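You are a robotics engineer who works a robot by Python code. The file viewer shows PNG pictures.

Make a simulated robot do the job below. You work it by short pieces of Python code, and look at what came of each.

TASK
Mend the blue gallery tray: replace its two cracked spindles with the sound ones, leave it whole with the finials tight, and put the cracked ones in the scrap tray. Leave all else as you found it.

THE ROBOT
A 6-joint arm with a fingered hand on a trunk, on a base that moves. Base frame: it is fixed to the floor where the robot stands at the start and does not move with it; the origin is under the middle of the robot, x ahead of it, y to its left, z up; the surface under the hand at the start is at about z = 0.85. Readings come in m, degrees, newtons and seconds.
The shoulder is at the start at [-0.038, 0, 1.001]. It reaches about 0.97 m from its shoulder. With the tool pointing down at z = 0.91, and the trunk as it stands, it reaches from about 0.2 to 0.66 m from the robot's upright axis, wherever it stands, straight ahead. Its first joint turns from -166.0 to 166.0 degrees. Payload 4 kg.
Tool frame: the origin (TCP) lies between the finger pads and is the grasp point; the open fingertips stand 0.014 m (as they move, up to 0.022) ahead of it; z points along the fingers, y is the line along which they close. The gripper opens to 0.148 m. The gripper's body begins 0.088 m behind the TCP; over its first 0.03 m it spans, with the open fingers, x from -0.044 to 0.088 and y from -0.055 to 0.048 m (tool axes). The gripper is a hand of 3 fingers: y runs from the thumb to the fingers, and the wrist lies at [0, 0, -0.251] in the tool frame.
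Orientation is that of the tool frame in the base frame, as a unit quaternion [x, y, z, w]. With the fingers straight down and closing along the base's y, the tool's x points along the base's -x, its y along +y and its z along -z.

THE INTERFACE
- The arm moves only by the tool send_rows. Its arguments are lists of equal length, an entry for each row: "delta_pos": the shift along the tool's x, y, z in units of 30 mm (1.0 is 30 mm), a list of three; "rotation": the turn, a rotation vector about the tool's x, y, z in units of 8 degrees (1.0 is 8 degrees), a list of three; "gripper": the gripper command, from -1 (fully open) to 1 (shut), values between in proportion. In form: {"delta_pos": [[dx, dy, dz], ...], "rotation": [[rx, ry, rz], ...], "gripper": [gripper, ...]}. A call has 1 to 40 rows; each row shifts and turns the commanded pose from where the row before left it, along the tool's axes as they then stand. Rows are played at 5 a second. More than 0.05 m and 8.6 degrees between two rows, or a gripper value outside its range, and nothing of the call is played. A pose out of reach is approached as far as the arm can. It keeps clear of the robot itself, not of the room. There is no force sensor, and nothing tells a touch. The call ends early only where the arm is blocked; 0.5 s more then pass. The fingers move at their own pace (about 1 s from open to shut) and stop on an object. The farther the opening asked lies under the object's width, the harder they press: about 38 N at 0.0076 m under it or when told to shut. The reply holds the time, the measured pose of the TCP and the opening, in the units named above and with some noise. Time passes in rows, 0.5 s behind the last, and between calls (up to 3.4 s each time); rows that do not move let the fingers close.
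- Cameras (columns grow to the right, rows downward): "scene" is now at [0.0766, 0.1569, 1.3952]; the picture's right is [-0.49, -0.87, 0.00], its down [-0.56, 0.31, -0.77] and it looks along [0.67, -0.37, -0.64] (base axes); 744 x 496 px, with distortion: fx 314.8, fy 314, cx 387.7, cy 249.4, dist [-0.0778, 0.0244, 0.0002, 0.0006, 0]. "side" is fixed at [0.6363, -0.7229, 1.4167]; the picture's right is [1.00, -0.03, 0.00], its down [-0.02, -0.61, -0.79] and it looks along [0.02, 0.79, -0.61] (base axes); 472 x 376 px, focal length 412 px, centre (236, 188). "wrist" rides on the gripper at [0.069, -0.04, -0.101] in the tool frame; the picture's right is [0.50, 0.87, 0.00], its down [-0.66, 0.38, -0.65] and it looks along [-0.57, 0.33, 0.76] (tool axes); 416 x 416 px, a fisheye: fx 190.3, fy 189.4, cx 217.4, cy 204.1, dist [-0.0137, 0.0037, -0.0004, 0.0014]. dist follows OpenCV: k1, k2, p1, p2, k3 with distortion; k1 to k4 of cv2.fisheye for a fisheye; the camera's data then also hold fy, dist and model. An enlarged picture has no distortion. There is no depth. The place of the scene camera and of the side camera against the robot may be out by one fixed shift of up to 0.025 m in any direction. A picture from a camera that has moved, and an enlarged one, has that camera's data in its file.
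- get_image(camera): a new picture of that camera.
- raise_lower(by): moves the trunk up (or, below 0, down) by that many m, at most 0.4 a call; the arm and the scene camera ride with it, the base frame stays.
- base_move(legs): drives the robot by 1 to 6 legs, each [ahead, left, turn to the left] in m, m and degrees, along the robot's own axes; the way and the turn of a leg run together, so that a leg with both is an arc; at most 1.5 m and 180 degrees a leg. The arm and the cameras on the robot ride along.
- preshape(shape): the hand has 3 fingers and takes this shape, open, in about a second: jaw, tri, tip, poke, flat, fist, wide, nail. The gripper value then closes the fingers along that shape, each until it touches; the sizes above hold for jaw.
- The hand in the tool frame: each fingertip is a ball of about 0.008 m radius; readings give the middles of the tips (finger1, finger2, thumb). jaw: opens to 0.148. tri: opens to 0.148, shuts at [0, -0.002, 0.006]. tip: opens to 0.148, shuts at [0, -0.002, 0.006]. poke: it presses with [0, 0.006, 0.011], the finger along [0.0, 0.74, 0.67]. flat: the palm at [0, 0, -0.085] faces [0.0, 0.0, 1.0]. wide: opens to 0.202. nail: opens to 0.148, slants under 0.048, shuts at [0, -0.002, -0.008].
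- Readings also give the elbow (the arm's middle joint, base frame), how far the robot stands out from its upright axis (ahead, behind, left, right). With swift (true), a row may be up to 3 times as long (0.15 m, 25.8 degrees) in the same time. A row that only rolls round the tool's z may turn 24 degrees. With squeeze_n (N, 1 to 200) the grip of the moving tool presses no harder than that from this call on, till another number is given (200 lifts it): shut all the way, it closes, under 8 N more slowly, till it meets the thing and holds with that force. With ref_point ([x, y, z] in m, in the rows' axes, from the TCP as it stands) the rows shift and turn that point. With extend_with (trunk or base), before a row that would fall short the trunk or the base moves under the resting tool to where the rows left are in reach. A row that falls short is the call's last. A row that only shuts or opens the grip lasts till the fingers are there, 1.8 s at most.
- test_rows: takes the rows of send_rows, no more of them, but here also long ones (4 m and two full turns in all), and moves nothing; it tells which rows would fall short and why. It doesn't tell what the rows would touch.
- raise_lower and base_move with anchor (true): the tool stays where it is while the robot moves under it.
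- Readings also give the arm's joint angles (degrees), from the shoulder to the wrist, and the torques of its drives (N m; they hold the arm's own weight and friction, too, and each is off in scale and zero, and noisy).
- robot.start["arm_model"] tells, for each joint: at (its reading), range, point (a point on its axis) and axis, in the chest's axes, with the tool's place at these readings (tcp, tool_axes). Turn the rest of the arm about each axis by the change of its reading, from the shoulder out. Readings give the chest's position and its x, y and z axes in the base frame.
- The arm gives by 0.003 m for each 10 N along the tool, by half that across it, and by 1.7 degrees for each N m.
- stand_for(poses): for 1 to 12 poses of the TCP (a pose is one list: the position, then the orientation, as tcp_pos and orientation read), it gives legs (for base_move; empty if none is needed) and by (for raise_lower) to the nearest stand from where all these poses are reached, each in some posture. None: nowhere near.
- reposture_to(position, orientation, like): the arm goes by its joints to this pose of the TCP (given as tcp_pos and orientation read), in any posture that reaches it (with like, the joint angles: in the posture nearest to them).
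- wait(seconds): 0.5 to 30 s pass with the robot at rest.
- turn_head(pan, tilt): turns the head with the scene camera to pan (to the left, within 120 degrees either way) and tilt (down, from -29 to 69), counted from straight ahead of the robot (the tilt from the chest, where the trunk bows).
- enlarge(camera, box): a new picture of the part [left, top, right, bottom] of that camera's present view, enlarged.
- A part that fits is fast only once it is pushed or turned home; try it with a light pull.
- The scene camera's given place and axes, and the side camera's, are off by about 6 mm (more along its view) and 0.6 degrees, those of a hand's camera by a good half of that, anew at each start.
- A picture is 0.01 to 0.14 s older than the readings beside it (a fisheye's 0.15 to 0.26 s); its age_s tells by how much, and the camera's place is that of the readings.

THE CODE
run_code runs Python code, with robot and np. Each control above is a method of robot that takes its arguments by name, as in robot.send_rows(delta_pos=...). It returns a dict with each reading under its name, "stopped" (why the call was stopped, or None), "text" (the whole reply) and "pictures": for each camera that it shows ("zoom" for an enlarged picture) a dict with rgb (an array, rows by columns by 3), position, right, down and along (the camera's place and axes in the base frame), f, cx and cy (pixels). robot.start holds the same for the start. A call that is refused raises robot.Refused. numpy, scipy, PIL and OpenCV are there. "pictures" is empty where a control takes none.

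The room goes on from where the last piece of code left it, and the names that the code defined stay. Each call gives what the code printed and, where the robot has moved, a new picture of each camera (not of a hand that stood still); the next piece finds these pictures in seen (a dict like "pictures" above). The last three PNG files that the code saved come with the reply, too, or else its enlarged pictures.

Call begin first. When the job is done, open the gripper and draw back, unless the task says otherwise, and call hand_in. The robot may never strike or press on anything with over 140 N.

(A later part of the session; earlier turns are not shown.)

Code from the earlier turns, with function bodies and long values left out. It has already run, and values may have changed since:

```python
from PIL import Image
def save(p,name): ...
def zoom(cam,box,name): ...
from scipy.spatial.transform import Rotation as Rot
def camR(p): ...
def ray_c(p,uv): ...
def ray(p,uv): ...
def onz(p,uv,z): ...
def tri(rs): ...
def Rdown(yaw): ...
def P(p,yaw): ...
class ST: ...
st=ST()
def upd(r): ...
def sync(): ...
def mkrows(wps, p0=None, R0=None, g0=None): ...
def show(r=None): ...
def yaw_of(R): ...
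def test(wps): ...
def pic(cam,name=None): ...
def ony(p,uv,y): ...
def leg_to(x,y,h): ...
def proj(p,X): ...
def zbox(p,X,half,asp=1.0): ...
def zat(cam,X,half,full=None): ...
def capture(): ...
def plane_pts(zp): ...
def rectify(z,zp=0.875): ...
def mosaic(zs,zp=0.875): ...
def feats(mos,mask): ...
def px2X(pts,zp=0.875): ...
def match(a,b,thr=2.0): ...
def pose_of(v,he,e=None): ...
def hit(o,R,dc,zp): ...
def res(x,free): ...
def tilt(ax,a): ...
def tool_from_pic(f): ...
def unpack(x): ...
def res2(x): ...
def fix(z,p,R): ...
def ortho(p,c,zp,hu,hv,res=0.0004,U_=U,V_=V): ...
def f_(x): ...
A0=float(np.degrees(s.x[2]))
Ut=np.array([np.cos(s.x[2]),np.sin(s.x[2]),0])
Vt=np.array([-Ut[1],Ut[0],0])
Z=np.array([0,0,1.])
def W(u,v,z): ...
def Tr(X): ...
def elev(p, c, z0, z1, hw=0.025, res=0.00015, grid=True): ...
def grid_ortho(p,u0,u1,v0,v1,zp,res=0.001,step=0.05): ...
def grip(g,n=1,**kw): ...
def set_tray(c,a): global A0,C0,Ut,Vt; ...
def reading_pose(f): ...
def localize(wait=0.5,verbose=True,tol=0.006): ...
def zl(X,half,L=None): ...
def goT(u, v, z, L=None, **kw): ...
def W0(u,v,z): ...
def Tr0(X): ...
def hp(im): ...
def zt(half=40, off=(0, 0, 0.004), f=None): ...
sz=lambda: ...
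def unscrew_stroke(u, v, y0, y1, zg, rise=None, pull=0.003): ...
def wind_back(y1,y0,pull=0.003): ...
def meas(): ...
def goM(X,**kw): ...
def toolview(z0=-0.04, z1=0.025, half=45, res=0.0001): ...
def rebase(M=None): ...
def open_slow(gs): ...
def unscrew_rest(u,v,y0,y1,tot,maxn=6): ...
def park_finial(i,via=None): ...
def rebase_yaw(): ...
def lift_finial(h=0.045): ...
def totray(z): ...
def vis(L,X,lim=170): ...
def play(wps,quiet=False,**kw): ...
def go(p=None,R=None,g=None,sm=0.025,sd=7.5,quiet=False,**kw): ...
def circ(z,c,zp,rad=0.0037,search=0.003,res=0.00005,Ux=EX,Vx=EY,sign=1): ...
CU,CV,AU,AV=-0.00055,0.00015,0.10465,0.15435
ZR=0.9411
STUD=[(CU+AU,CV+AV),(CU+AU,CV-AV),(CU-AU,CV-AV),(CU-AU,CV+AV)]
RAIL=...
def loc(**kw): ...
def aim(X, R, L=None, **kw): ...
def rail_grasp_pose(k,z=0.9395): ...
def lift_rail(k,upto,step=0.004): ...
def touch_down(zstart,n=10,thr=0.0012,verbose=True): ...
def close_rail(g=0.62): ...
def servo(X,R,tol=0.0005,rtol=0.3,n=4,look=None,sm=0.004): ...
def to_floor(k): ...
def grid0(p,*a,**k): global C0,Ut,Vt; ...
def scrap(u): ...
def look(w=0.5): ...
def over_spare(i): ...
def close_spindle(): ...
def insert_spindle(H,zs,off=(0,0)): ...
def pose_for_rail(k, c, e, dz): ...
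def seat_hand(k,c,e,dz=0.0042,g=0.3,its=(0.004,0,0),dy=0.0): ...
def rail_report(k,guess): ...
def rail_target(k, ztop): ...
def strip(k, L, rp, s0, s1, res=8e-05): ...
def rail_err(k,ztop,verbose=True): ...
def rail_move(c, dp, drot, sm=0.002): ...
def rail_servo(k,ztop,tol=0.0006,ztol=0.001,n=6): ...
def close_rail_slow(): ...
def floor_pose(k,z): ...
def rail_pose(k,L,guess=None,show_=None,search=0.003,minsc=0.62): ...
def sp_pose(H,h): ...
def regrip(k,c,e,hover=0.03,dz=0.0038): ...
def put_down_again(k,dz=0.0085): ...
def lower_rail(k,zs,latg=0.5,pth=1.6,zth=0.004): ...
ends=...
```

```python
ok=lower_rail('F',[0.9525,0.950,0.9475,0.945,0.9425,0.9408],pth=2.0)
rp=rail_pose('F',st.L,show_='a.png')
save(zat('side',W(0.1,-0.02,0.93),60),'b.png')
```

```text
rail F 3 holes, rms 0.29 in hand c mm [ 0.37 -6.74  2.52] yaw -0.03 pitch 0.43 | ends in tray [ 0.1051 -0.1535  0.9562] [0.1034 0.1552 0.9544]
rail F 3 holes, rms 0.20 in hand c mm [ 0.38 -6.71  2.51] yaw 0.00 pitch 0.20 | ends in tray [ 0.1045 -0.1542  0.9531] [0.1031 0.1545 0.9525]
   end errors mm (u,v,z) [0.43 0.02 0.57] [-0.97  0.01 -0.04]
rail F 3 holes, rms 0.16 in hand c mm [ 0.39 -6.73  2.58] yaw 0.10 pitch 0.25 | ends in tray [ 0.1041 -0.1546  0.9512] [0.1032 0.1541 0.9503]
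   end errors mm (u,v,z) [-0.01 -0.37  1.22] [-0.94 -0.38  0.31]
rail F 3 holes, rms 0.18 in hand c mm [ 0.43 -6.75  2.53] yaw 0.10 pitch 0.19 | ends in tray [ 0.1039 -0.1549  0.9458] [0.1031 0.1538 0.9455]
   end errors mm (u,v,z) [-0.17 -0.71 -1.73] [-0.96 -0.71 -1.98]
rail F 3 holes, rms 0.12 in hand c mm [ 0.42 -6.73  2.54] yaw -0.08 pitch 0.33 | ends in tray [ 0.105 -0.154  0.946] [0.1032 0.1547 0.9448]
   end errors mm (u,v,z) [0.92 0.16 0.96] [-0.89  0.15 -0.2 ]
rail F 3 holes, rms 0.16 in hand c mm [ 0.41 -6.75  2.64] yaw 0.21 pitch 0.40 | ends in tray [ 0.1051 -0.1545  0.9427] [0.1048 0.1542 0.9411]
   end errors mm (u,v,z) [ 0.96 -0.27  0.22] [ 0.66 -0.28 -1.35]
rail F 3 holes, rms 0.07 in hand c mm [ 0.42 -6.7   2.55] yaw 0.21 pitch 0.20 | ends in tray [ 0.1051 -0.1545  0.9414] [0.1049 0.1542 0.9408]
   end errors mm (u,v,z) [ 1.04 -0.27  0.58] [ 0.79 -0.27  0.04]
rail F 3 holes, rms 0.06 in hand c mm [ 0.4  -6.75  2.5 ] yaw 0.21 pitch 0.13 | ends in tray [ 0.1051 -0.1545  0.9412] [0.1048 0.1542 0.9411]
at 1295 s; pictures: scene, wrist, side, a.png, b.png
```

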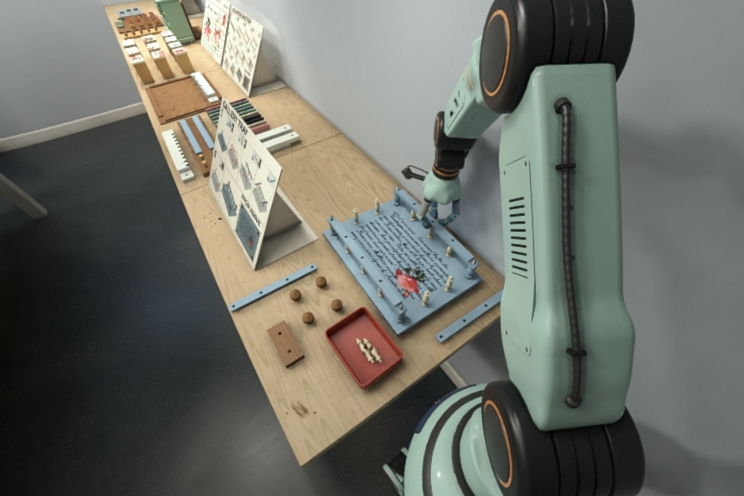

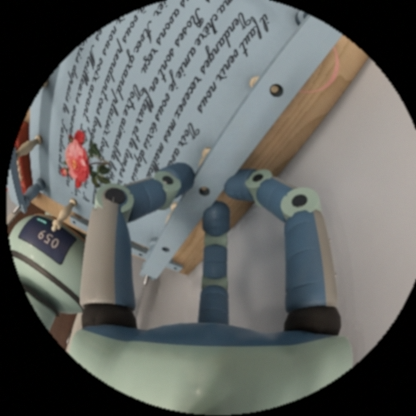

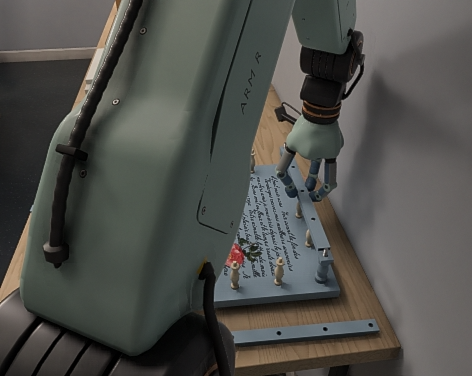

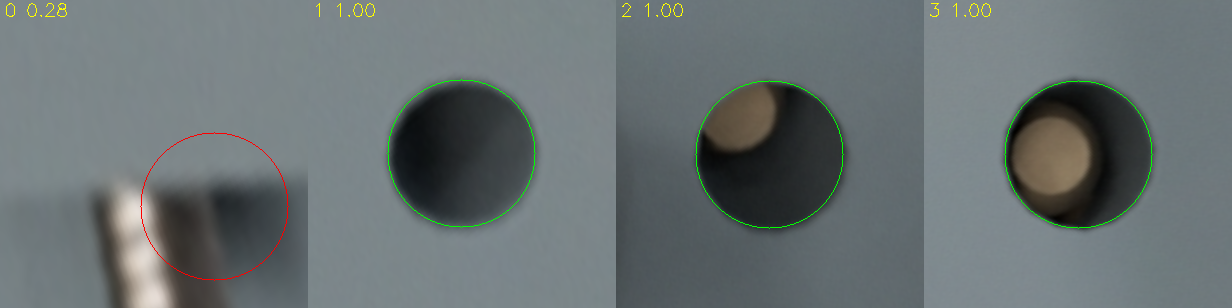

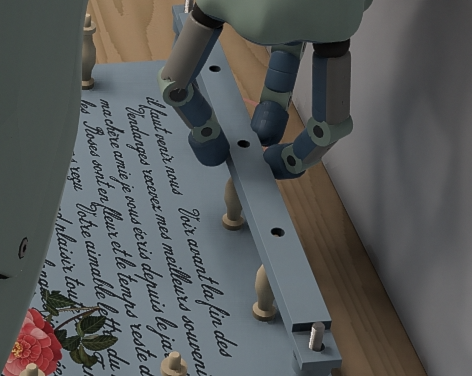

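```python
open_slow([0.62,0.56,0.5,0.42,0.34,0.3,0.3]); L=loc(); rp=rail_pose('F',L)
go(st.cp+Z*0.02,sm=0.004,quiet=True); go(st.cp*[1,1,0]+Z*1.0-Ut*0.04,Rdown(A0-90),sm=0.012,quiet=True); rebase(look())
def regrip(k,c,e,hover=0.03,dz=0.0036):
    ex=np.array([-1.,0,0]) if RAIL[k]['yaw']==0 else np.array([1.,0,0])
    X,R=pose_for_rail(k,c,e,dz)
    go(X+Z*hover,R,g=0.37,sm=0.008,quiet=True)
    rp=seat_hand(k,c,e,dz=dz)
    grip(0.48,5); r=grip(1.0,1,squeeze_n=3); r=grip(1.0,2,squeeze_n=4); print(r['opening'],r['fingertips'])
    go(st.cp+Z*0.003,sm=0.001,quiet=True); go(st.cp+Z*0.005,sm=0.001,quiet=True); look(1.0)
    rp=rail_report(k,(np.array([0,-0.0068,0.0035]),ex))
    if rp is None or rp['n']<3: raise RuntimeError('not held')
    RAIL[k]['hand']=rp['hand']; RAIL[k]['roll']=0.0; return rp
c,e=RAIL['R']['park']; X,R=pose_for_rail('R',c,e,0.0036)
go(W(0.05,-0.12,1.0),R,g=0.37,quiet=True); go(X*[1,1,0]+Z*0.99,R,sm=0.012,quiet=True); rebase(look()); rebase_yaw()
rp=regrip('R',c,e)
im,xb,lat,h=strip('R',st.M,rp,-0.085,-0.045); print(xb,lat,h); Image.fromarray(im).save('a.png')
```

```text
loc n 332 tool in tray [ 0.1118 -0.0006  0.9433] yaw-A0 -89.73 tilt [-2.5   0.14] | vs reading mm [-0.8 -2.   1. ] deg [ 0.03  0.04 -0.08] | vs cmd [ 0.1 -1.1 -0.1]
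rail F 3 holes, rms 0.05 in hand c mm [ 0.39 -6.92  2.55] yaw 0.19 pitch 0.21 | ends in tray [ 0.105  -0.1546  0.9412] [0.1045 0.1541 0.9408]
yaw rebased 0.10
rail R 4 holes, rms 0.07 in hand c mm [ 2.04 -6.38 34.13] yaw 0.14 pitch -0.01 | ends in tray [-0.048  -0.2331  0.863 ] [ 0.1613 -0.2346  0.863 ]
rail R 4 holes, rms 0.11 in hand c mm [-0.23 -4.93  7.52] yaw 0.16 pitch 0.04 | ends in tray [-0.0472 -0.2332  0.8627] [ 0.1621 -0.2348  0.8629]
rail R 4 holes, rms 0.09 in hand c mm [-0.44 -6.33  3.85] yaw 0.18 pitch 0.04 | ends in tray [-0.0482 -0.2337  0.8627] [ 0.1611 -0.2352  0.8627]
rail R 4 holes, rms 0.14 in hand c mm [-0.44 -6.38  3.07] yaw 0.13 pitch 0.01 | ends in tray [-0.048  -0.2334  0.8625] [ 0.1613 -0.2346  0.8624]
0.0247 [[0.0162, 0.0103, 0.0062], [-0.0151, 0.0097, 0.0048], [0.0004, -0.0219, 0.0066]]
rail R 4 holes, rms 0.28 in hand c mm [ 0.16 -6.47  2.49] yaw -0.17 pitch -0.32 | ends in tray [-0.0485 -0.2335  0.8722] [ 0.1608 -0.2338  0.8709]
   tips [[0.0137, 0.0107, 0.0051], [-0.0148, 0.0104, 0.0052], [0.0004, -0.0219, 0.0066]] op 0.026 tcp z 0.8740 tips below top edge mm 3.1
0.012186029095288289 0.030612596075392382 0.10115089695642321
at 1321 s; pictures: scene, wrist, side, a.png
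```

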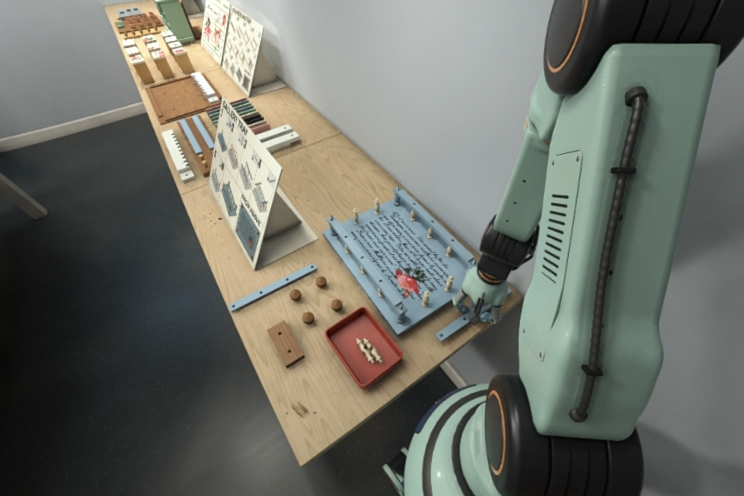

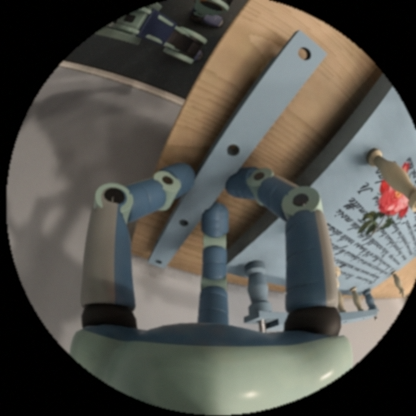

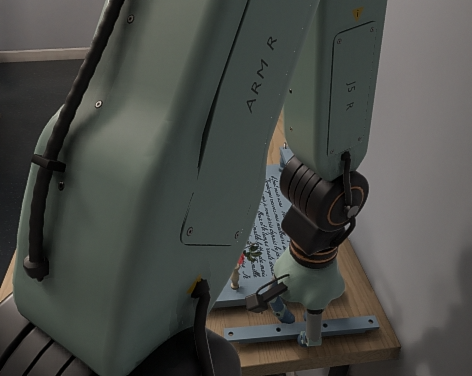

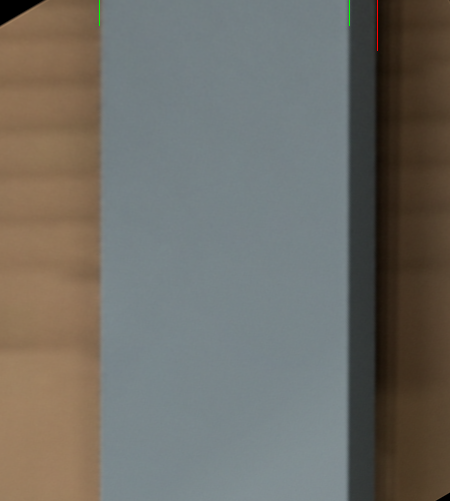

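```python
go(st.cp*[1,1,0]+Z*0.91,sm=0.003,quiet=True); go(st.cp*[1,1,0]+Z*0.985,sm=0.006,quiet=True); rebase(look())
X,R=rail_target('R',0.978); go(X,R,sm=0.008,sd=0.5,quiet=True)
L=loc(); rp=rail_pose('R',L); RAIL['R']['hand']=rp['hand']
X,R=rail_target('R',0.965); aim(X,R,sm=0.003,sd=1,quiet=True)
ends=rail_servo('R',0.9595,tol=0.0007,n=6)
save(zat('side',W(0.03,-0.155,0.94),50),'b.png')
```

```text
loc n 330 tool in tray [-0.0004 -0.148   0.9786] yaw-A0 -0.32 tilt [ 0.02 -0.18] | vs reading mm [0.1 0.5 0.6] deg [-0.02 -0.03 -0.05] | vs cmd [-0.  -0.3 -1.8]
rail R 4 holes, rms 0.38 in hand c mm [ 0.2  -6.44  2.61] yaw -0.06 pitch -0.24 | ends in tray [-0.1053 -0.154   0.9765] [ 0.104  -0.1549  0.9756]
rail R 4 holes, rms 0.22 in hand c mm [ 0.27 -6.45  2.57] yaw -0.08 pitch -0.21 | ends in tray [-0.1049 -0.1529  0.9661] [ 0.1044 -0.1539  0.9652]
   end errors mm (u,v,z) [0.29 1.3  6.59] [0.29 0.35 5.72]
rail R 4 holes, rms 0.14 in hand c mm [ 0.34 -6.51  2.36] yaw -0.13 pitch -0.32 | ends in tray [-0.1064 -0.1546  0.961 ] [ 0.1029 -0.1541  0.9604]
   end errors mm (u,v,z) [-1.19 -0.38  1.46] [-1.19  0.09  0.86]
rail R 4 holes, rms 0.36 in hand c mm [ 0.33 -6.51  2.33] yaw -0.08 pitch -0.36 | ends in tray [-0.1058 -0.1534  0.9598] [ 0.1035 -0.1532  0.9592]
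   end errors mm (u,v,z) [-0.6   0.8   0.26] [-0.6   1.01 -0.28]
rail R 4 holes, rms 0.40 in hand c mm [ 0.35 -6.48  2.36] yaw -0.06 pitch -0.34 | ends in tray [-0.1044 -0.1543  0.9596] [ 0.1049 -0.1541  0.959 ]
   end errors mm (u,v,z) [ 0.77 -0.1   0.14] [ 0.77  0.15 -0.51]
rail R 4 holes, rms 0.41 in hand c mm [ 0.33 -6.5   2.34] yaw -0.07 pitch -0.35 | ends in tray [-0.1044 -0.1543  0.9597] [ 0.1049 -0.154   0.959 ]
   end errors mm (u,v,z) [ 0.8  -0.12  0.16] [ 0.8   0.17 -0.48]
rail R 4 holes, rms 0.13 in hand c mm [ 0.32 -6.47  2.34] yaw -0.07 pitch -0.37 | ends in tray [-0.1057 -0.1547  0.9597] [ 0.1036 -0.1544  0.9588]
   end errors mm (u,v,z) [-0.54 -0.46  0.18] [-0.54 -0.21 -0.69]
rail R 4 holes, rms 0.17 in hand c mm [ 0.35 -6.46  2.34] yaw -0.08 pitch -0.34 | ends in tray [-0.1058 -0.1546  0.9596] [ 0.1035 -0.1544  0.9589]
   end errors mm (u,v,z) [-0.59 -0.43  0.12] [-0.59 -0.16 -0.64]
at 1338 s; pictures: scene, wrist, side, b.png
```

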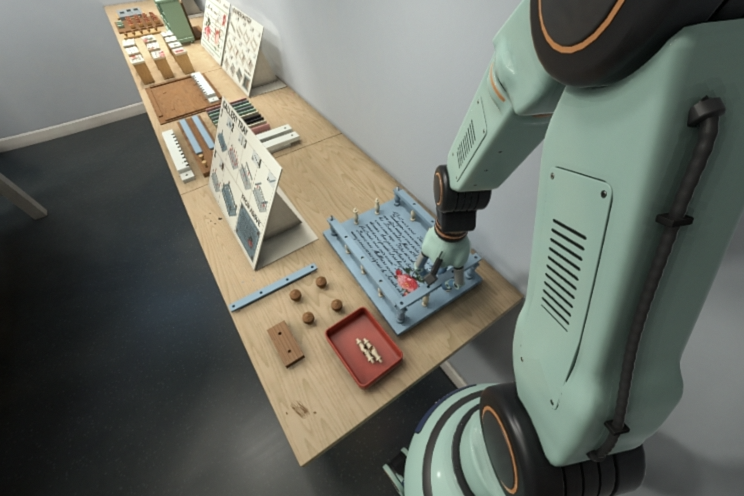

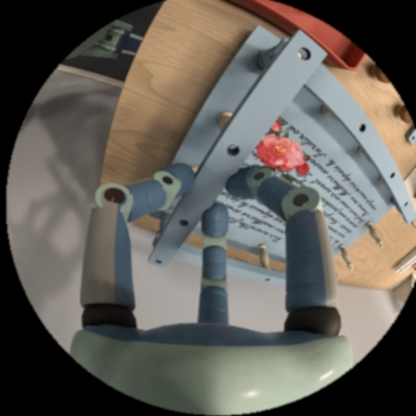

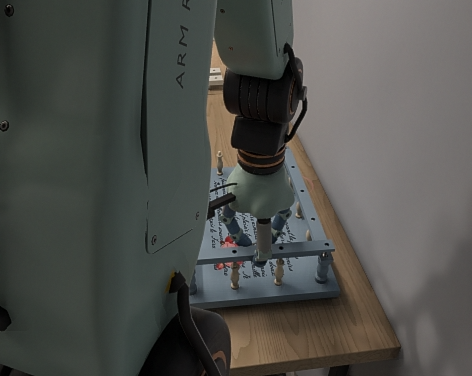

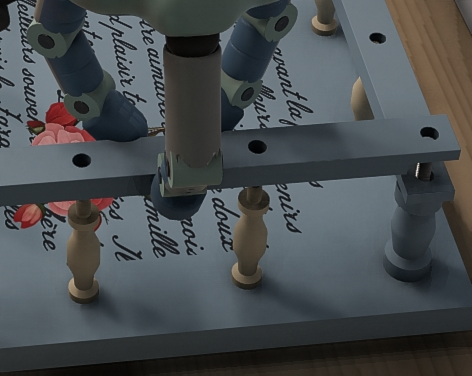

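```python
RAIL['R']['c']=np.array([CU,CV-AV-0.0003])
ok=lower_rail('R',[0.957,0.9545,0.952,0.9495,0.947,0.9445,0.9422,0.9408],pth=1.0,zth=0.0025,latg=0.4)
rp=rail_pose('R',st.L,show_='a.png')
save(zat('side',W(0.03,-0.155,0.94),50),'b.png')
```

```text
rail R 4 holes, rms 0.20 in hand c mm [ 0.33 -6.46  2.35] yaw -0.07 pitch -0.35 | ends in tray [-0.1058 -0.1546  0.9597] [ 0.1035 -0.1544  0.9588]
rail R 4 holes, rms 0.31 in hand c mm [ 0.29 -6.42  2.4 ] yaw -0.04 pitch -0.35 | ends in tray [-0.1043 -0.1541  0.9583] [ 0.105  -0.1539  0.9575]
   end errors mm (u,v,z) [0.89 0.37 1.32] [0.89 0.56 0.53]
rail R 4 holes, rms 0.43 in hand c mm [ 0.18 -6.42  2.76] yaw -0.12 pitch -0.11 | ends in tray [-0.1055 -0.1544  0.9532] [ 0.1038 -0.1539  0.9534]
   end errors mm (u,v,z) [-0.3   0.15 -1.35] [-0.3   0.58 -1.14]
rail R 4 holes, rms 0.46 in hand c mm [ 0.19 -6.51  2.42] yaw 0.05 pitch -0.24 | ends in tray [-0.1061 -0.1537  0.9527] [ 0.1032 -0.1538  0.9522]
   end errors mm (u,v,z) [-0.92  0.84  0.67] [-0.92  0.7   0.25]
rail R 3 holes, rms 0.16 in hand c mm [ 0.25 -6.31  2.21] yaw -0.06 pitch -0.26 | ends in tray [-0.1054 -0.1541  0.9492] [ 0.1039 -0.1538  0.9486]
   end errors mm (u,v,z) [-0.22  0.42 -0.33] [-0.22  0.69 -0.88]
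rail R 3 holes, rms 0.25 in hand c mm [ 0.28 -6.48  2.61] yaw -0.02 pitch -0.50 | ends in tray [-0.1047 -0.1547  0.9482] [ 0.1046 -0.1546  0.9469]
   end errors mm (u,v,z) [ 0.49 -0.18  1.2 ] [ 0.49 -0.08 -0.12]
rail R 3 holes, rms 0.15 in hand c mm [ 0.15 -6.36  2.76] yaw 0.04 pitch -0.39 | ends in tray [-0.105  -0.155   0.9444] [ 0.1043 -0.1551  0.9434]
   end errors mm (u,v,z) [ 0.21 -0.47 -0.06] [ 0.21 -0.62 -1.1 ]
rail R 3 holes, rms 0.00 in hand c mm [ 0.08 -6.5   2.53] yaw 0.21 pitch -0.42 | ends in tray [-0.1047 -0.1542  0.9434] [ 0.1046 -0.155   0.9423]
   end errors mm (u,v,z) [0.47 0.27 1.21] [ 0.46 -0.49  0.08]
rail R 3 holes, rms 0.02 in hand c mm [ 0.07 -6.48  2.6 ] yaw 0.26 pitch -0.24 | ends in tray [-0.1047 -0.1541  0.9419] [ 0.1046 -0.1549  0.9417]
   end errors mm (u,v,z) [0.48 0.44 1.15] [ 0.47 -0.39  0.9 ]
rail R 3 holes, rms 0.04 in hand c mm [ 0.1  -6.51  2.57] yaw 0.25 pitch -0.33 | ends in tray [-0.1048 -0.1541  0.9421] [ 0.1045 -0.1549  0.9416]
at 1350 s; pictures: scene, wrist, side, a.png, b.png
```

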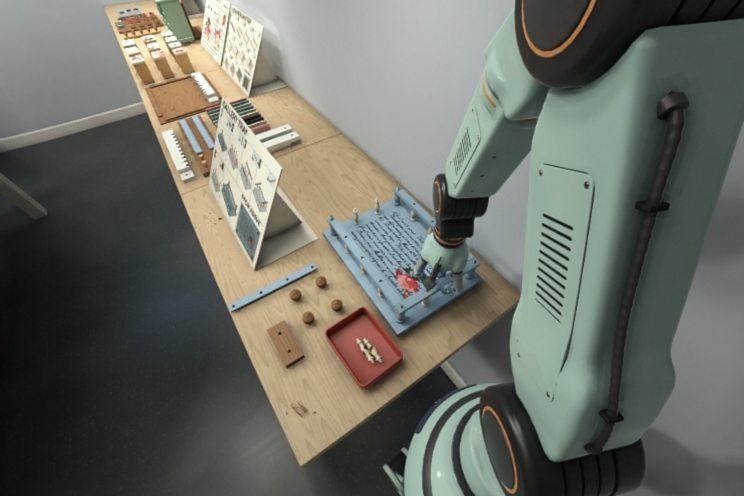

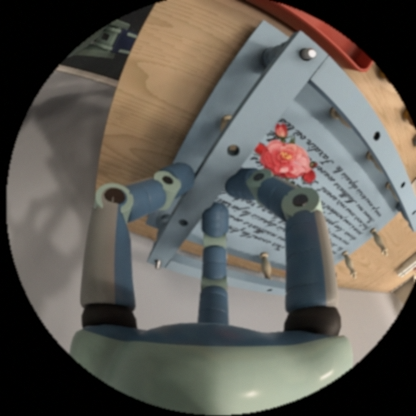

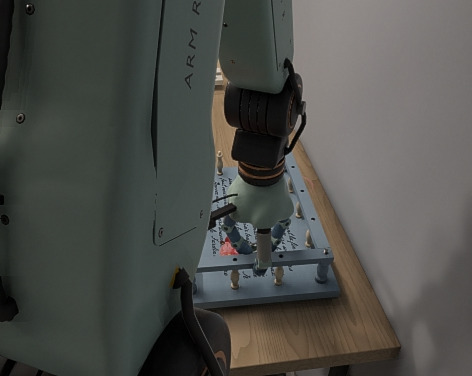

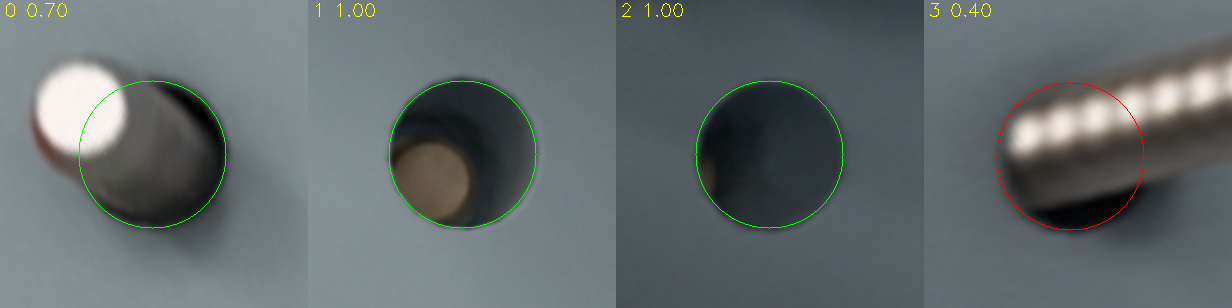

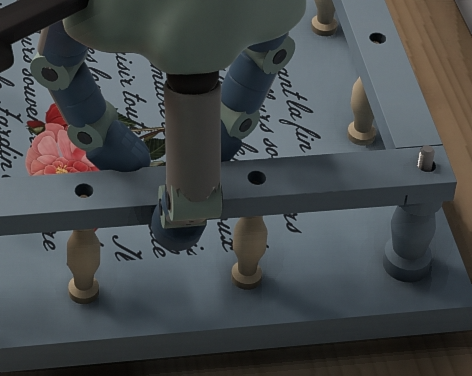

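```python
go(st.cp-Z*0.0015,sm=0.0008,quiet=True)
open_slow([0.62,0.56,0.5,0.42,0.34,0.3,0.3]); L=loc(); rp=rail_pose('R',L)
assert abs(rp['c'][2]-ZR)<0.0007
go(st.cp+Z*0.02,sm=0.004,quiet=True); go(st.cp*[1,1,0]+Z*1.0,Rdown(A0),sm=0.012,quiet=True); rebase(look())
c,e=RAIL['L']['park']; X,R=pose_for_rail('L',c,e,0.0036)
go(W0(-0.352,0.05,1.0),R,g=0.4,sm=0.018,quiet=True); rebase(look()); rebase_yaw()
go(W0(-0.352,0.085,0.93),R,sm=0.01,quiet=True); rebase(look())
rp=regrip('L',c,e)
im,xb,lat,h=strip('L',st.M,rp,-0.085,-0.045); print(xb,lat,h); Image.fromarray(im).save('a.png')
```

```text
loc n 391 tool in tray [-0.0007 -0.1476  0.9425] yaw-A0 0.04 tilt [0.1  0.04] | vs reading mm [-0.2  0.3  0.8] deg [ 0.06 -0.02 -0.06] | vs cmd [-0.7  1.1 -0.2]
rail R 3 holes, rms 0.18 in hand c mm [-0.11 -6.42  1.65] yaw 0.22 pitch -0.12 | ends in tray [-0.1052 -0.1537  0.9409] [ 0.1041 -0.1543  0.9408]
yaw rebased -0.08
rail L 4 holes, rms 0.13 in hand c mm [-0.21 -6.33 34.95] yaw -0.11 pitch 0.40 | ends in tray [-0.4139  0.1006  0.8624] [-0.2046  0.0998  0.8629]
rail L 4 holes, rms 0.25 in hand c mm [-1.72 -7.42  6.91] yaw -0.11 pitch 0.37 | ends in tray [-0.4139  0.1003  0.8623] [-0.2046  0.0995  0.8624]
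rail L 4 holes, rms 0.11 in hand c mm [ 0.48 -6.06  3.31] yaw -0.09 pitch -0.06 | ends in tray [-0.413   0.1017  0.8617] [-0.2037  0.1004  0.8619]
rail L 4 holes, rms 0.04 in hand c mm [ 0.56 -6.13  3.35] yaw -0.09 pitch -0.28 | ends in tray [-0.4134  0.1012  0.8621] [-0.2041  0.1002  0.8624]
0.0234 [[0.0138, 0.01, 0.0056], [-0.013, 0.0093, 0.0053], [0.0004, -0.0217, 0.0058]]
rail L 4 holes, rms 0.18 in hand c mm [ 0.66 -7.15  3.07] yaw 0.39 pitch -0.09 | ends in tray [-0.4139  0.102   0.8701] [-0.2046  0.099   0.8713]
   tips [[0.0147, 0.0094, 0.0049], [-0.013, 0.0093, 0.0053], [-0.0004, -0.0232, 0.0068]] op 0.0233 tcp z 0.8738 tips below top edge mm 2.6
0.012215460879114588 0.030886835860488696 0.10113313301475846
at 1377 s; pictures: scene, wrist, side, a.png
```

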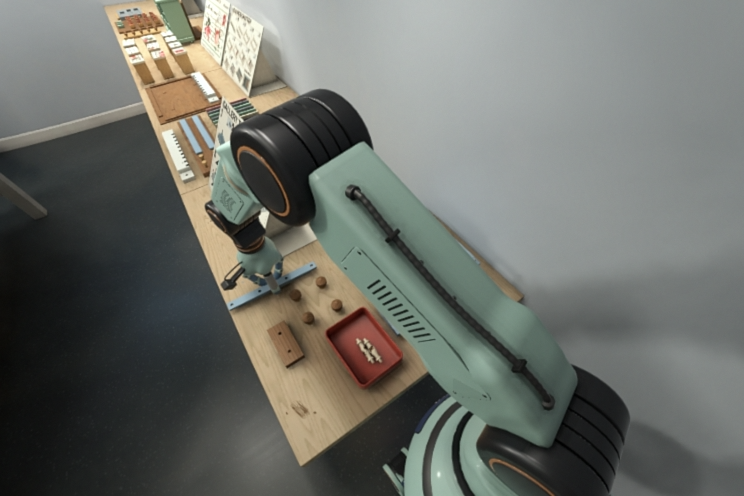

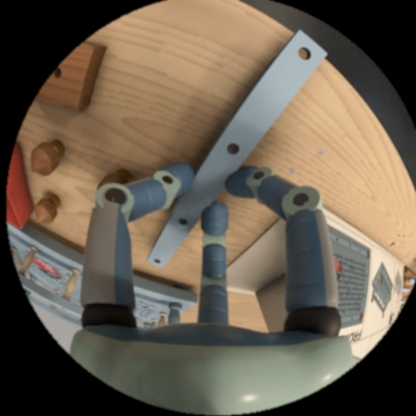

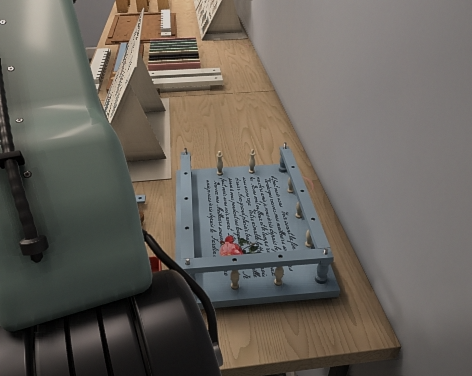

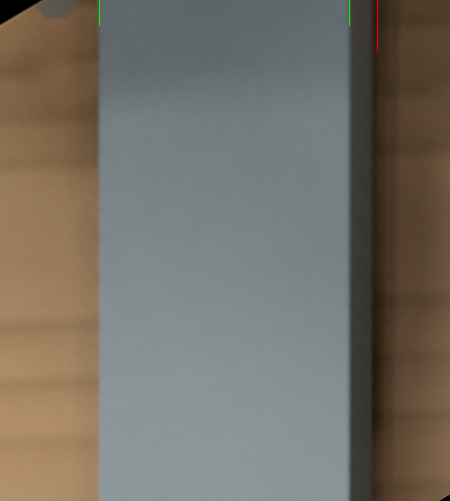

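```python
import inspect
M=look(); print(M['p'],st.op)
p=st.cp.copy(); p[2]=0.93
go(p,None,sm=0.006)
go(W0(-0.352,0.05,0.99),None,sm=0.01)
M=look(); print(M['p'],st.op)
```

```text
[ 0.3521 -0.0506  0.8738] 0.0233
t 1379.4 p [ 0.3499 -0.0512  0.9315] err mm [-3.3  1.   1.5] rot err [-0.17  0.18 -0.11] yaw 4.1 op 0.0233 q [-15.7, 44.3, 0.0, 83.7, -2.1, 47.9, 18.8] tau [1.99, -22.56, -0.75, -5.68, 0.07, 0.08, 0.03]  
t 1381.6 p [ 0.3567 -0.1069  0.9914] err mm [ 0.3 -1.4  1.4] rot err [-0.05  0.07 -0.22] yaw 4.0 op 0.0233 q [-17.5, 32.1, 0.0, 95.9, -2.3, 47.9, 20.7] tau [2.06, -19.9, -0.9, -5.96, 0.09, 0.05, 0.02]  
[ 0.3564 -0.1067  0.991 ] 0.0233
at 1382 s; pictures: scene, wrist, side
```

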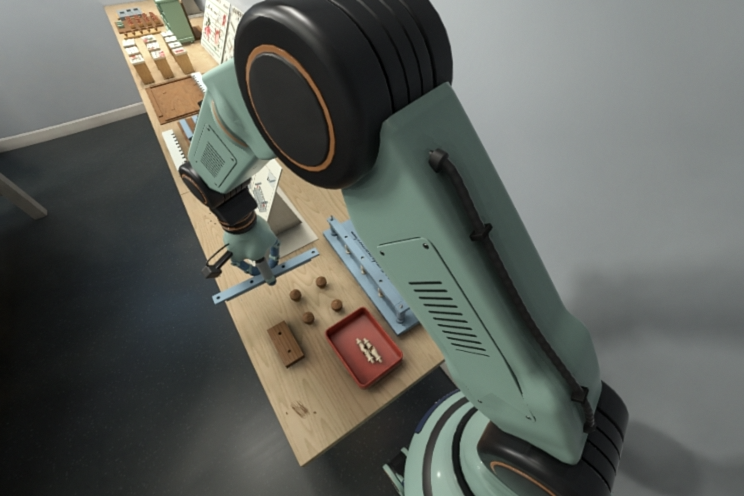

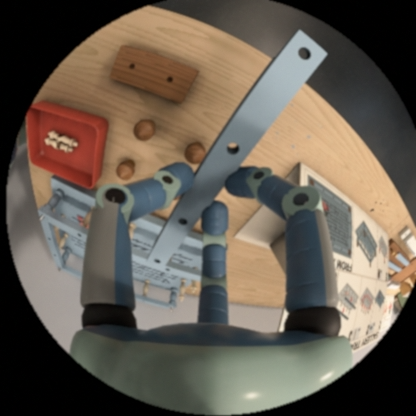

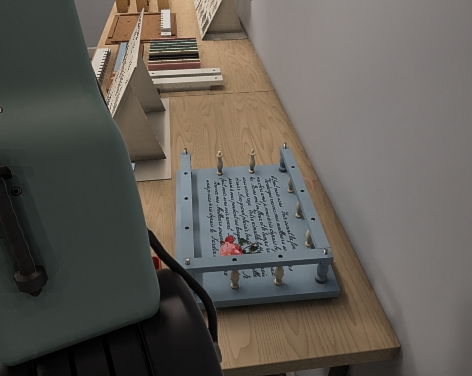

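```python
go(W(0,0.05,0.99),None,sm=0.012)
rebase(look())
X,R=rail_target('L',0.978); print(X)
go(X,R,sm=0.008,sd=0.5)
L=loc(); rp=rail_pose('L',L); print(rp)
```

```text
t 1387.6 p [ 0.6629 -0.0829  0.9895] err mm [-1.3  1.  -0.5] rot err [-0.16  0.06 -0.11] yaw 4.1 op 0.0233 q [16.8, 31.2, 0.0, 97.9, 1.3, 46.6, -15.9] tau [1.9, -19.87, -0.55, -5.35, -0.07, 0.03, 0.04]  
[0.6555 0.0274 0.9811]
t 1391.3 p [0.6562 0.0283 0.9802] err mm [ 0.7  0.9 -0.9] rot err [-0.12  0.09  0.16] yaw 5.0 op 0.0233 q [14.3, 47.0, 0.0, 68.9, 1.1, 60.1, -14.0] tau [2.55, -25.21, -1.24, -5.95, 0.07, -0.01, 0.01]  
loc n 663 tool in tray [0.0014 0.1604 0.9802] yaw-A0 0.38 tilt [ 0.07 -0.11] | vs reading mm [ 0.6 -1.5  0.7] deg [-0.02 -0.06 -0.07] | vs cmd [ 1.4 -1.2 -0.9]
rail L 4 holes, rms 0.22 in hand c mm [ 0.66 -7.21  3.13] yaw 0.42 pitch -0.06 | ends in tray [-0.1039  0.1532  0.9771] [0.1054 0.1531 0.9771]
{'c': array([0.6569, 0.019 , 0.9771]), 'e': array([0.997 , 0.0777, 0.0003]), 'hand': (array([ 0.0007, -0.0072,  0.0031]), array([-1.    , -0.0074,  0.001 ])), 'n': 4}
at 1392 s; pictures: scene, wrist, side, 4680_zoom.png, 4681_zoom.png, 4682_zoom.png
```

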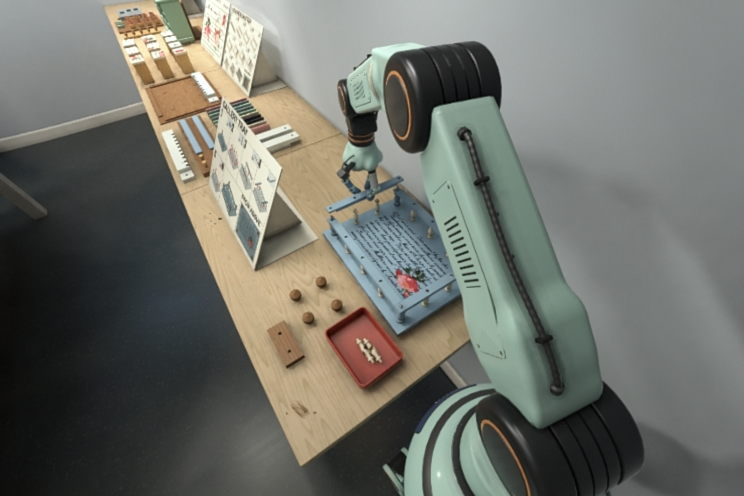

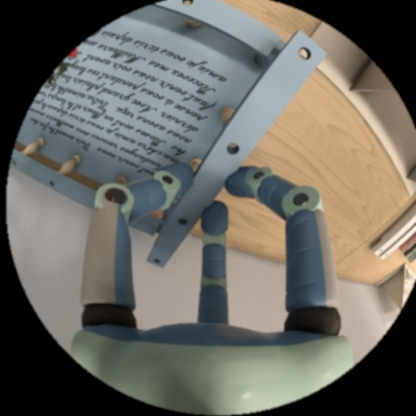

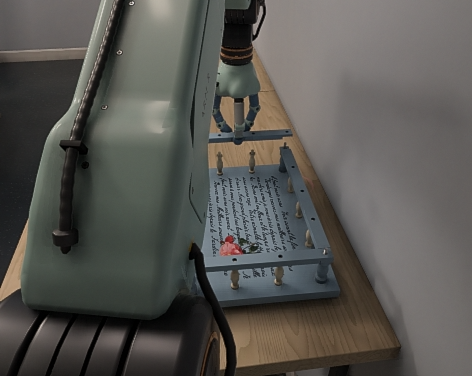

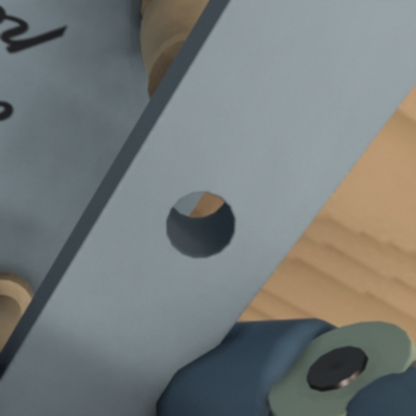

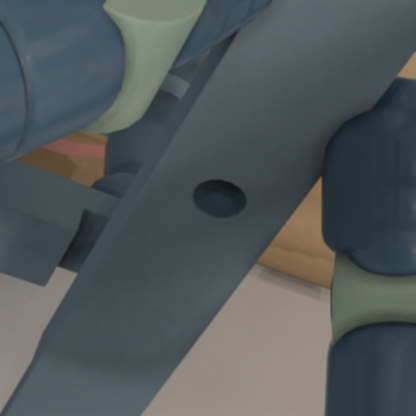

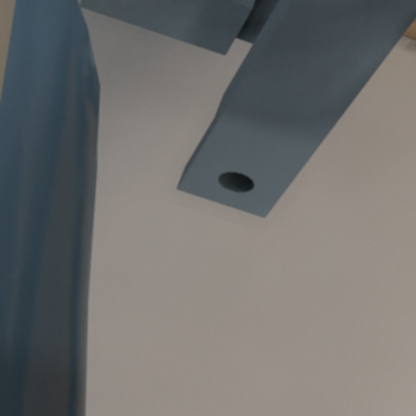

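```python
RAIL['L']['hand']=rp['hand']
RAIL['L']['c']=np.array([CU,CV+AV+0.0003])
X,R=rail_target('L',0.965); aim(X,R,sm=0.003,sd=1)
ends=rail_servo('L',0.9595,tol=0.0007)
```

```text
t 1393.3 p [0.6557 0.0289 0.9662] err mm [ 1.7 -0.1 -2.8] rot err [-0.23  0.06  0.12] yaw 5.0 op 0.0233 q [14.2, 48.2, 0.0, 68.8, 1.2, 58.9, -13.9] tau [2.71, -24.48, -1.18, -6.2, 0.07, -0.06, 0.05]  
rail L 4 holes, rms 0.19 in hand c mm [ 0.64 -7.23  3.13] yaw 0.39 pitch -0.04 | ends in tray [-0.1044  0.1553  0.964 ] [0.1049 0.1552 0.9641]
   end errors mm (u,v,z) [0.84 0.47 4.54] [0.84 0.44 4.56]
rail L 4 holes, rms 0.16 in hand c mm [ 0.64 -7.21  3.18] yaw 0.40 pitch -0.01 | ends in tray [-0.1053  0.1558  0.961 ] [0.104  0.1558 0.9611]
   end errors mm (u,v,z) [-0.12  1.05  1.48] [-0.12  1.01  1.64]
rail L 4 holes, rms 0.26 in hand c mm [ 0.8  -7.24  2.87] yaw 0.44 pitch -0.17 | ends in tray [-0.1051  0.1543  0.9601] [0.1042 0.1541 0.9597]
   end errors mm (u,v,z) [ 0.06 -0.51  0.64] [ 0.06 -0.73  0.15]
rail L 4 holes, rms 0.29 in hand c mm [ 0.77 -7.24  2.91] yaw 0.45 pitch -0.16 | ends in tray [-0.1052  0.1543  0.96  ] [0.1041 0.1541 0.9596]
   end errors mm (u,v,z) [ 0.03 -0.47  0.53] [ 0.03 -0.67  0.15]
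at 1397 s; pictures: scene, wrist, side, 4729_zoom.png, 4730_zoom.png, 4731_zoom.png
```

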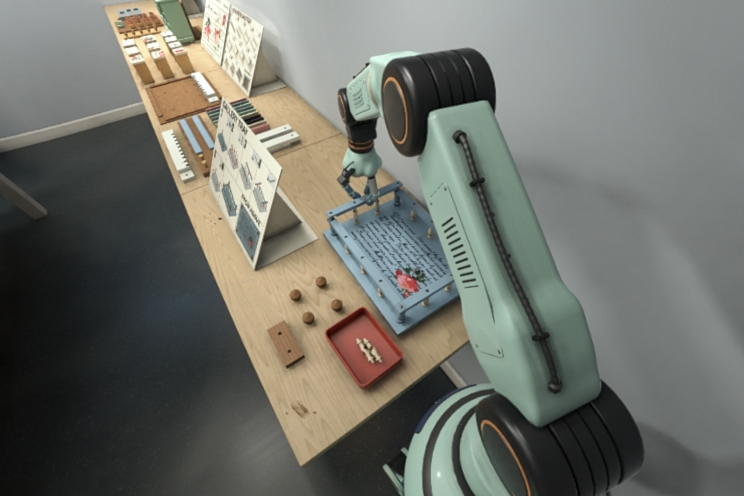

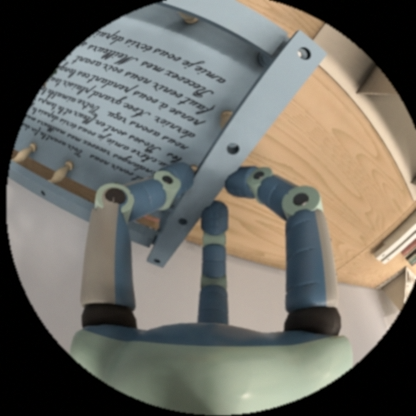

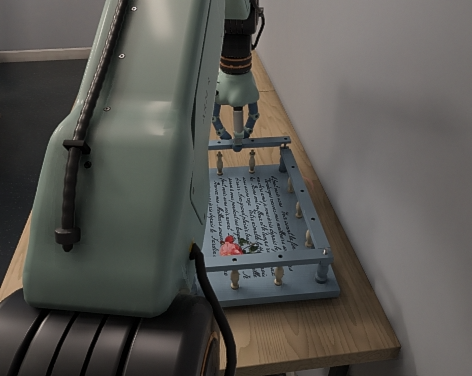

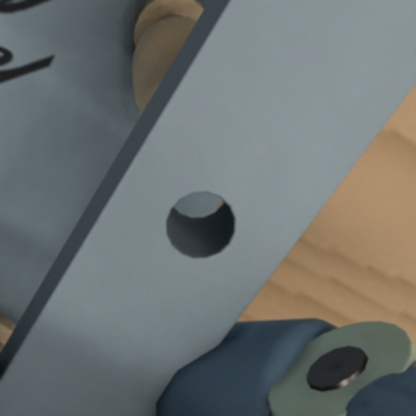

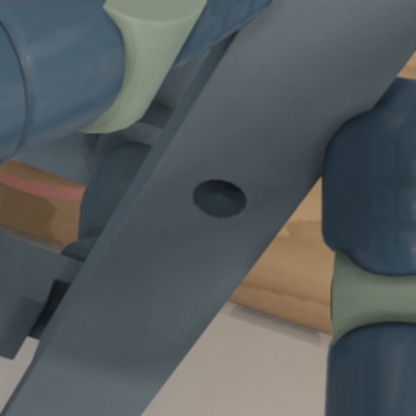

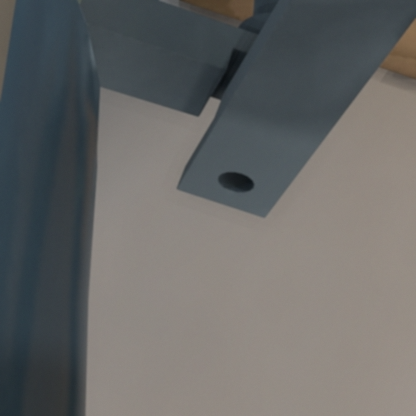

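```python
ok=lower_rail('L',[0.957,0.9545,0.952,0.9495,0.947,0.9445,0.9422,0.9408],pth=1.0,zth=0.0025,latg=0.4); print(ok)
```

```text
rail L 4 holes, rms 0.33 in hand c mm [ 0.75 -7.25  2.89] yaw 0.44 pitch -0.17 | ends in tray [-0.1051  0.1543  0.96  ] [0.1042 0.1541 0.9596]
rail L 4 holes, rms 0.40 in hand c mm [ 0.71 -7.19  2.96] yaw 0.49 pitch -0.16 | ends in tray [-0.1045  0.1554  0.9568] [0.1048 0.1551 0.9565]
   end errors mm (u,v,z) [ 0.69  0.64 -0.19] [ 0.69  0.28 -0.46]
rail L 4 holes, rms 0.50 in hand c mm [ 0.73 -7.2   3.  ] yaw 0.50 pitch -0.14 | ends in tray [-0.1045  0.1555  0.9557] [0.1048 0.1551 0.9554]
   end errors mm (u,v,z) [0.72 0.67 1.17] [0.72 0.25 0.86]
rail L 4 holes, rms 0.56 in hand c mm [ 0.36 -7.26  3.29] yaw 0.39 pitch 0.04 | ends in tray [-0.106   0.155   0.9511] [0.1033 0.155  0.9513]
   end errors mm (u,v,z) [-0.79  0.19 -0.91] [-0.79  0.23 -0.66]
rail L 4 holes, rms 0.50 in hand c mm [ 0.5  -7.28  3.19] yaw 0.43 pitch -0.11 | ends in tray [-0.1061  0.1551  0.9504] [0.1032 0.1549 0.9502]
   end errors mm (u,v,z) [-0.87  0.25  0.87] [-0.87  0.11  0.65]
rail L 3 holes, rms 0.29 in hand c mm [ 0.5  -7.22  3.24] yaw 0.43 pitch 0.02 | ends in tray [-0.106   0.1551  0.9467] [0.1033 0.155  0.9469]
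   end errors mm (u,v,z) [-0.8   0.35 -0.33] [-0.8  0.2 -0.1]
rail L 2 holes, rms 0.00 in hand c mm [ 0.51 -7.25  3.23] yaw 0.55 pitch -0.01 | ends in tray [-0.106   0.1553  0.9435] [0.1033 0.1547 0.9436]
   (using the last seat)
   end errors mm (u,v,z) [-0.8   0.29 -1.1 ] [-0.8   0.14 -0.85]
rail L 3 holes, rms 0.06 in hand c mm [ 0.72 -7.51  2.99] yaw 0.35 pitch -0.31 | ends in tray [-0.1047  0.1549  0.9425] [0.1046 0.1551 0.9415]
   end errors mm (u,v,z) [0.48 0.11 0.25] [ 0.48  0.28 -0.69]
rail L 3 holes, rms 0.11 in hand c mm [ 0.58 -7.36  3.04] yaw 0.34 pitch 0.05 | ends in tray [-0.1045  0.1551  0.9412] [0.1048 0.1553 0.9414]
   end errors mm (u,v,z) [0.72 0.32 0.44] [0.72 0.46 0.63]
True
at 1408 s; pictures: scene, wrist, side, 4837_zoom.png, 4838_zoom.png, 4839_zoom.png
```

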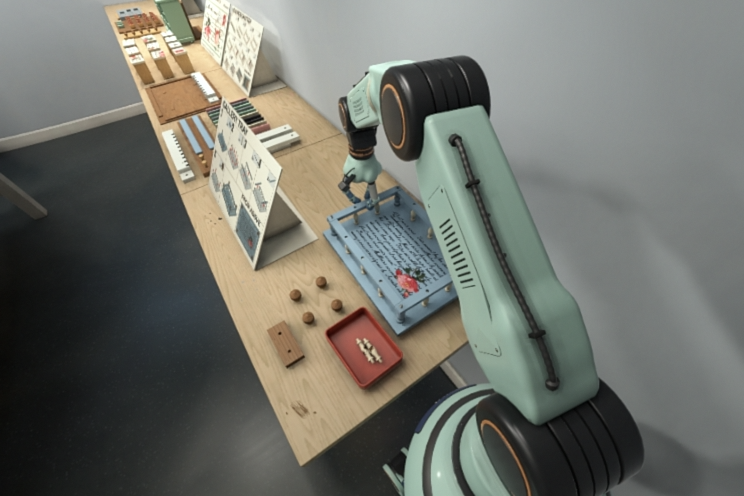

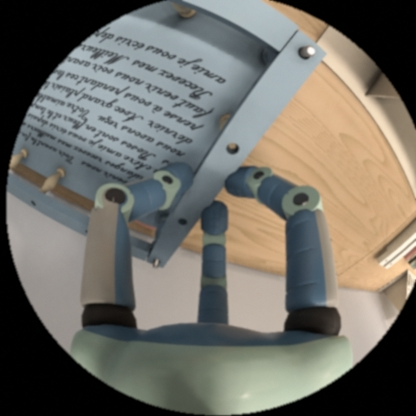

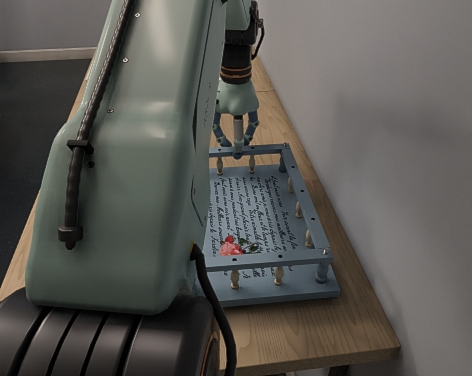

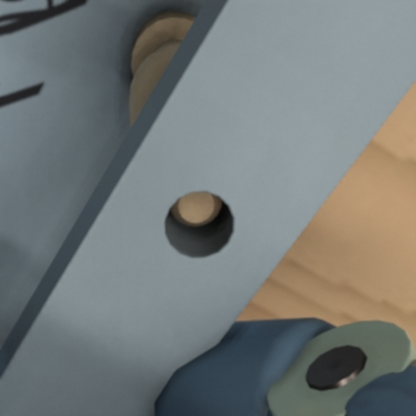

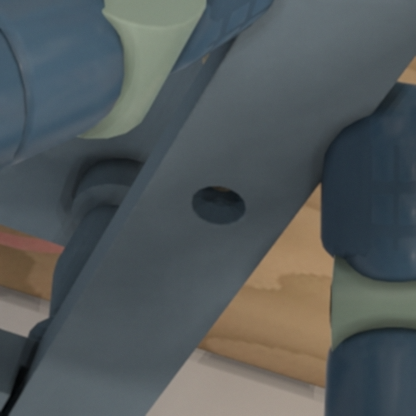

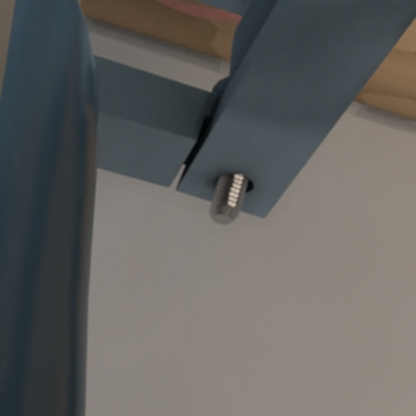

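```python
go(st.cp-np.array([0,0,0.0015]),None,sm=0.001)
open_slow([0.62,0.56,0.5,0.42,0.34,0.3,0.3])
L=loc(); rp=rail_pose('L',L)
go(st.cp+np.array([0,0,0.05]),None,sm=0.005)
L=loc()
```

```text
t 1409.1 p [0.6541 0.0287 0.9433] err mm [-0.1  0.5 -0.2] rot err [-0.23  0.06  0.12] yaw 5.0 op 0.0233 q [14.1, 50.0, 0.0, 69.5, 1.1, 56.4, -13.8] tau [1.88, -23.61, -0.86, -4.73, 0.03, 0.21, 0.03]  
loc n 468 tool in tray [0.0001 0.1618 0.943 ] yaw-A0 0.39 tilt [ 0.03 -0.14] | vs reading mm [ 0.8 -1.2  0.5] deg [-0.04 -0.02 -0.1 ] | vs cmd [ 1.4 -0.7 -0.5]
rail L 3 holes, rms 0.32 in hand c mm [ 0.37 -7.5   2.14] yaw 0.48 pitch 0.03 | ends in tray [-0.1049  0.1544  0.9407] [0.1044 0.1541 0.9409]
t 1414.6 p [0.6553 0.0284 0.991 ] err mm [ 1.1  0.2 -2.5] rot err [-0.23  0.06  0.12] yaw 5.0 op 0.0517 q [14.2, 46.1, 0.0, 68.4, 1.1, 61.4, -13.8] tau [2.41, -24.55, -0.95, -6.18, 0.02, 0.12, 0.03]  
loc n 800 tool in tray [-0.0001  0.1614  0.9931] yaw-A0 0.37 tilt [ 0.05 -0.1 ] | vs reading mm [ 0.3 -0.8  0.7] deg [ 0.01 -0.   -0.13] | vs cmd [ 1.2 -1.1 -0.4]
at 1415 s; pictures: scene, wrist, side, 4859_zoom.png, 4860_zoom.png, 4861_zoom.png
```

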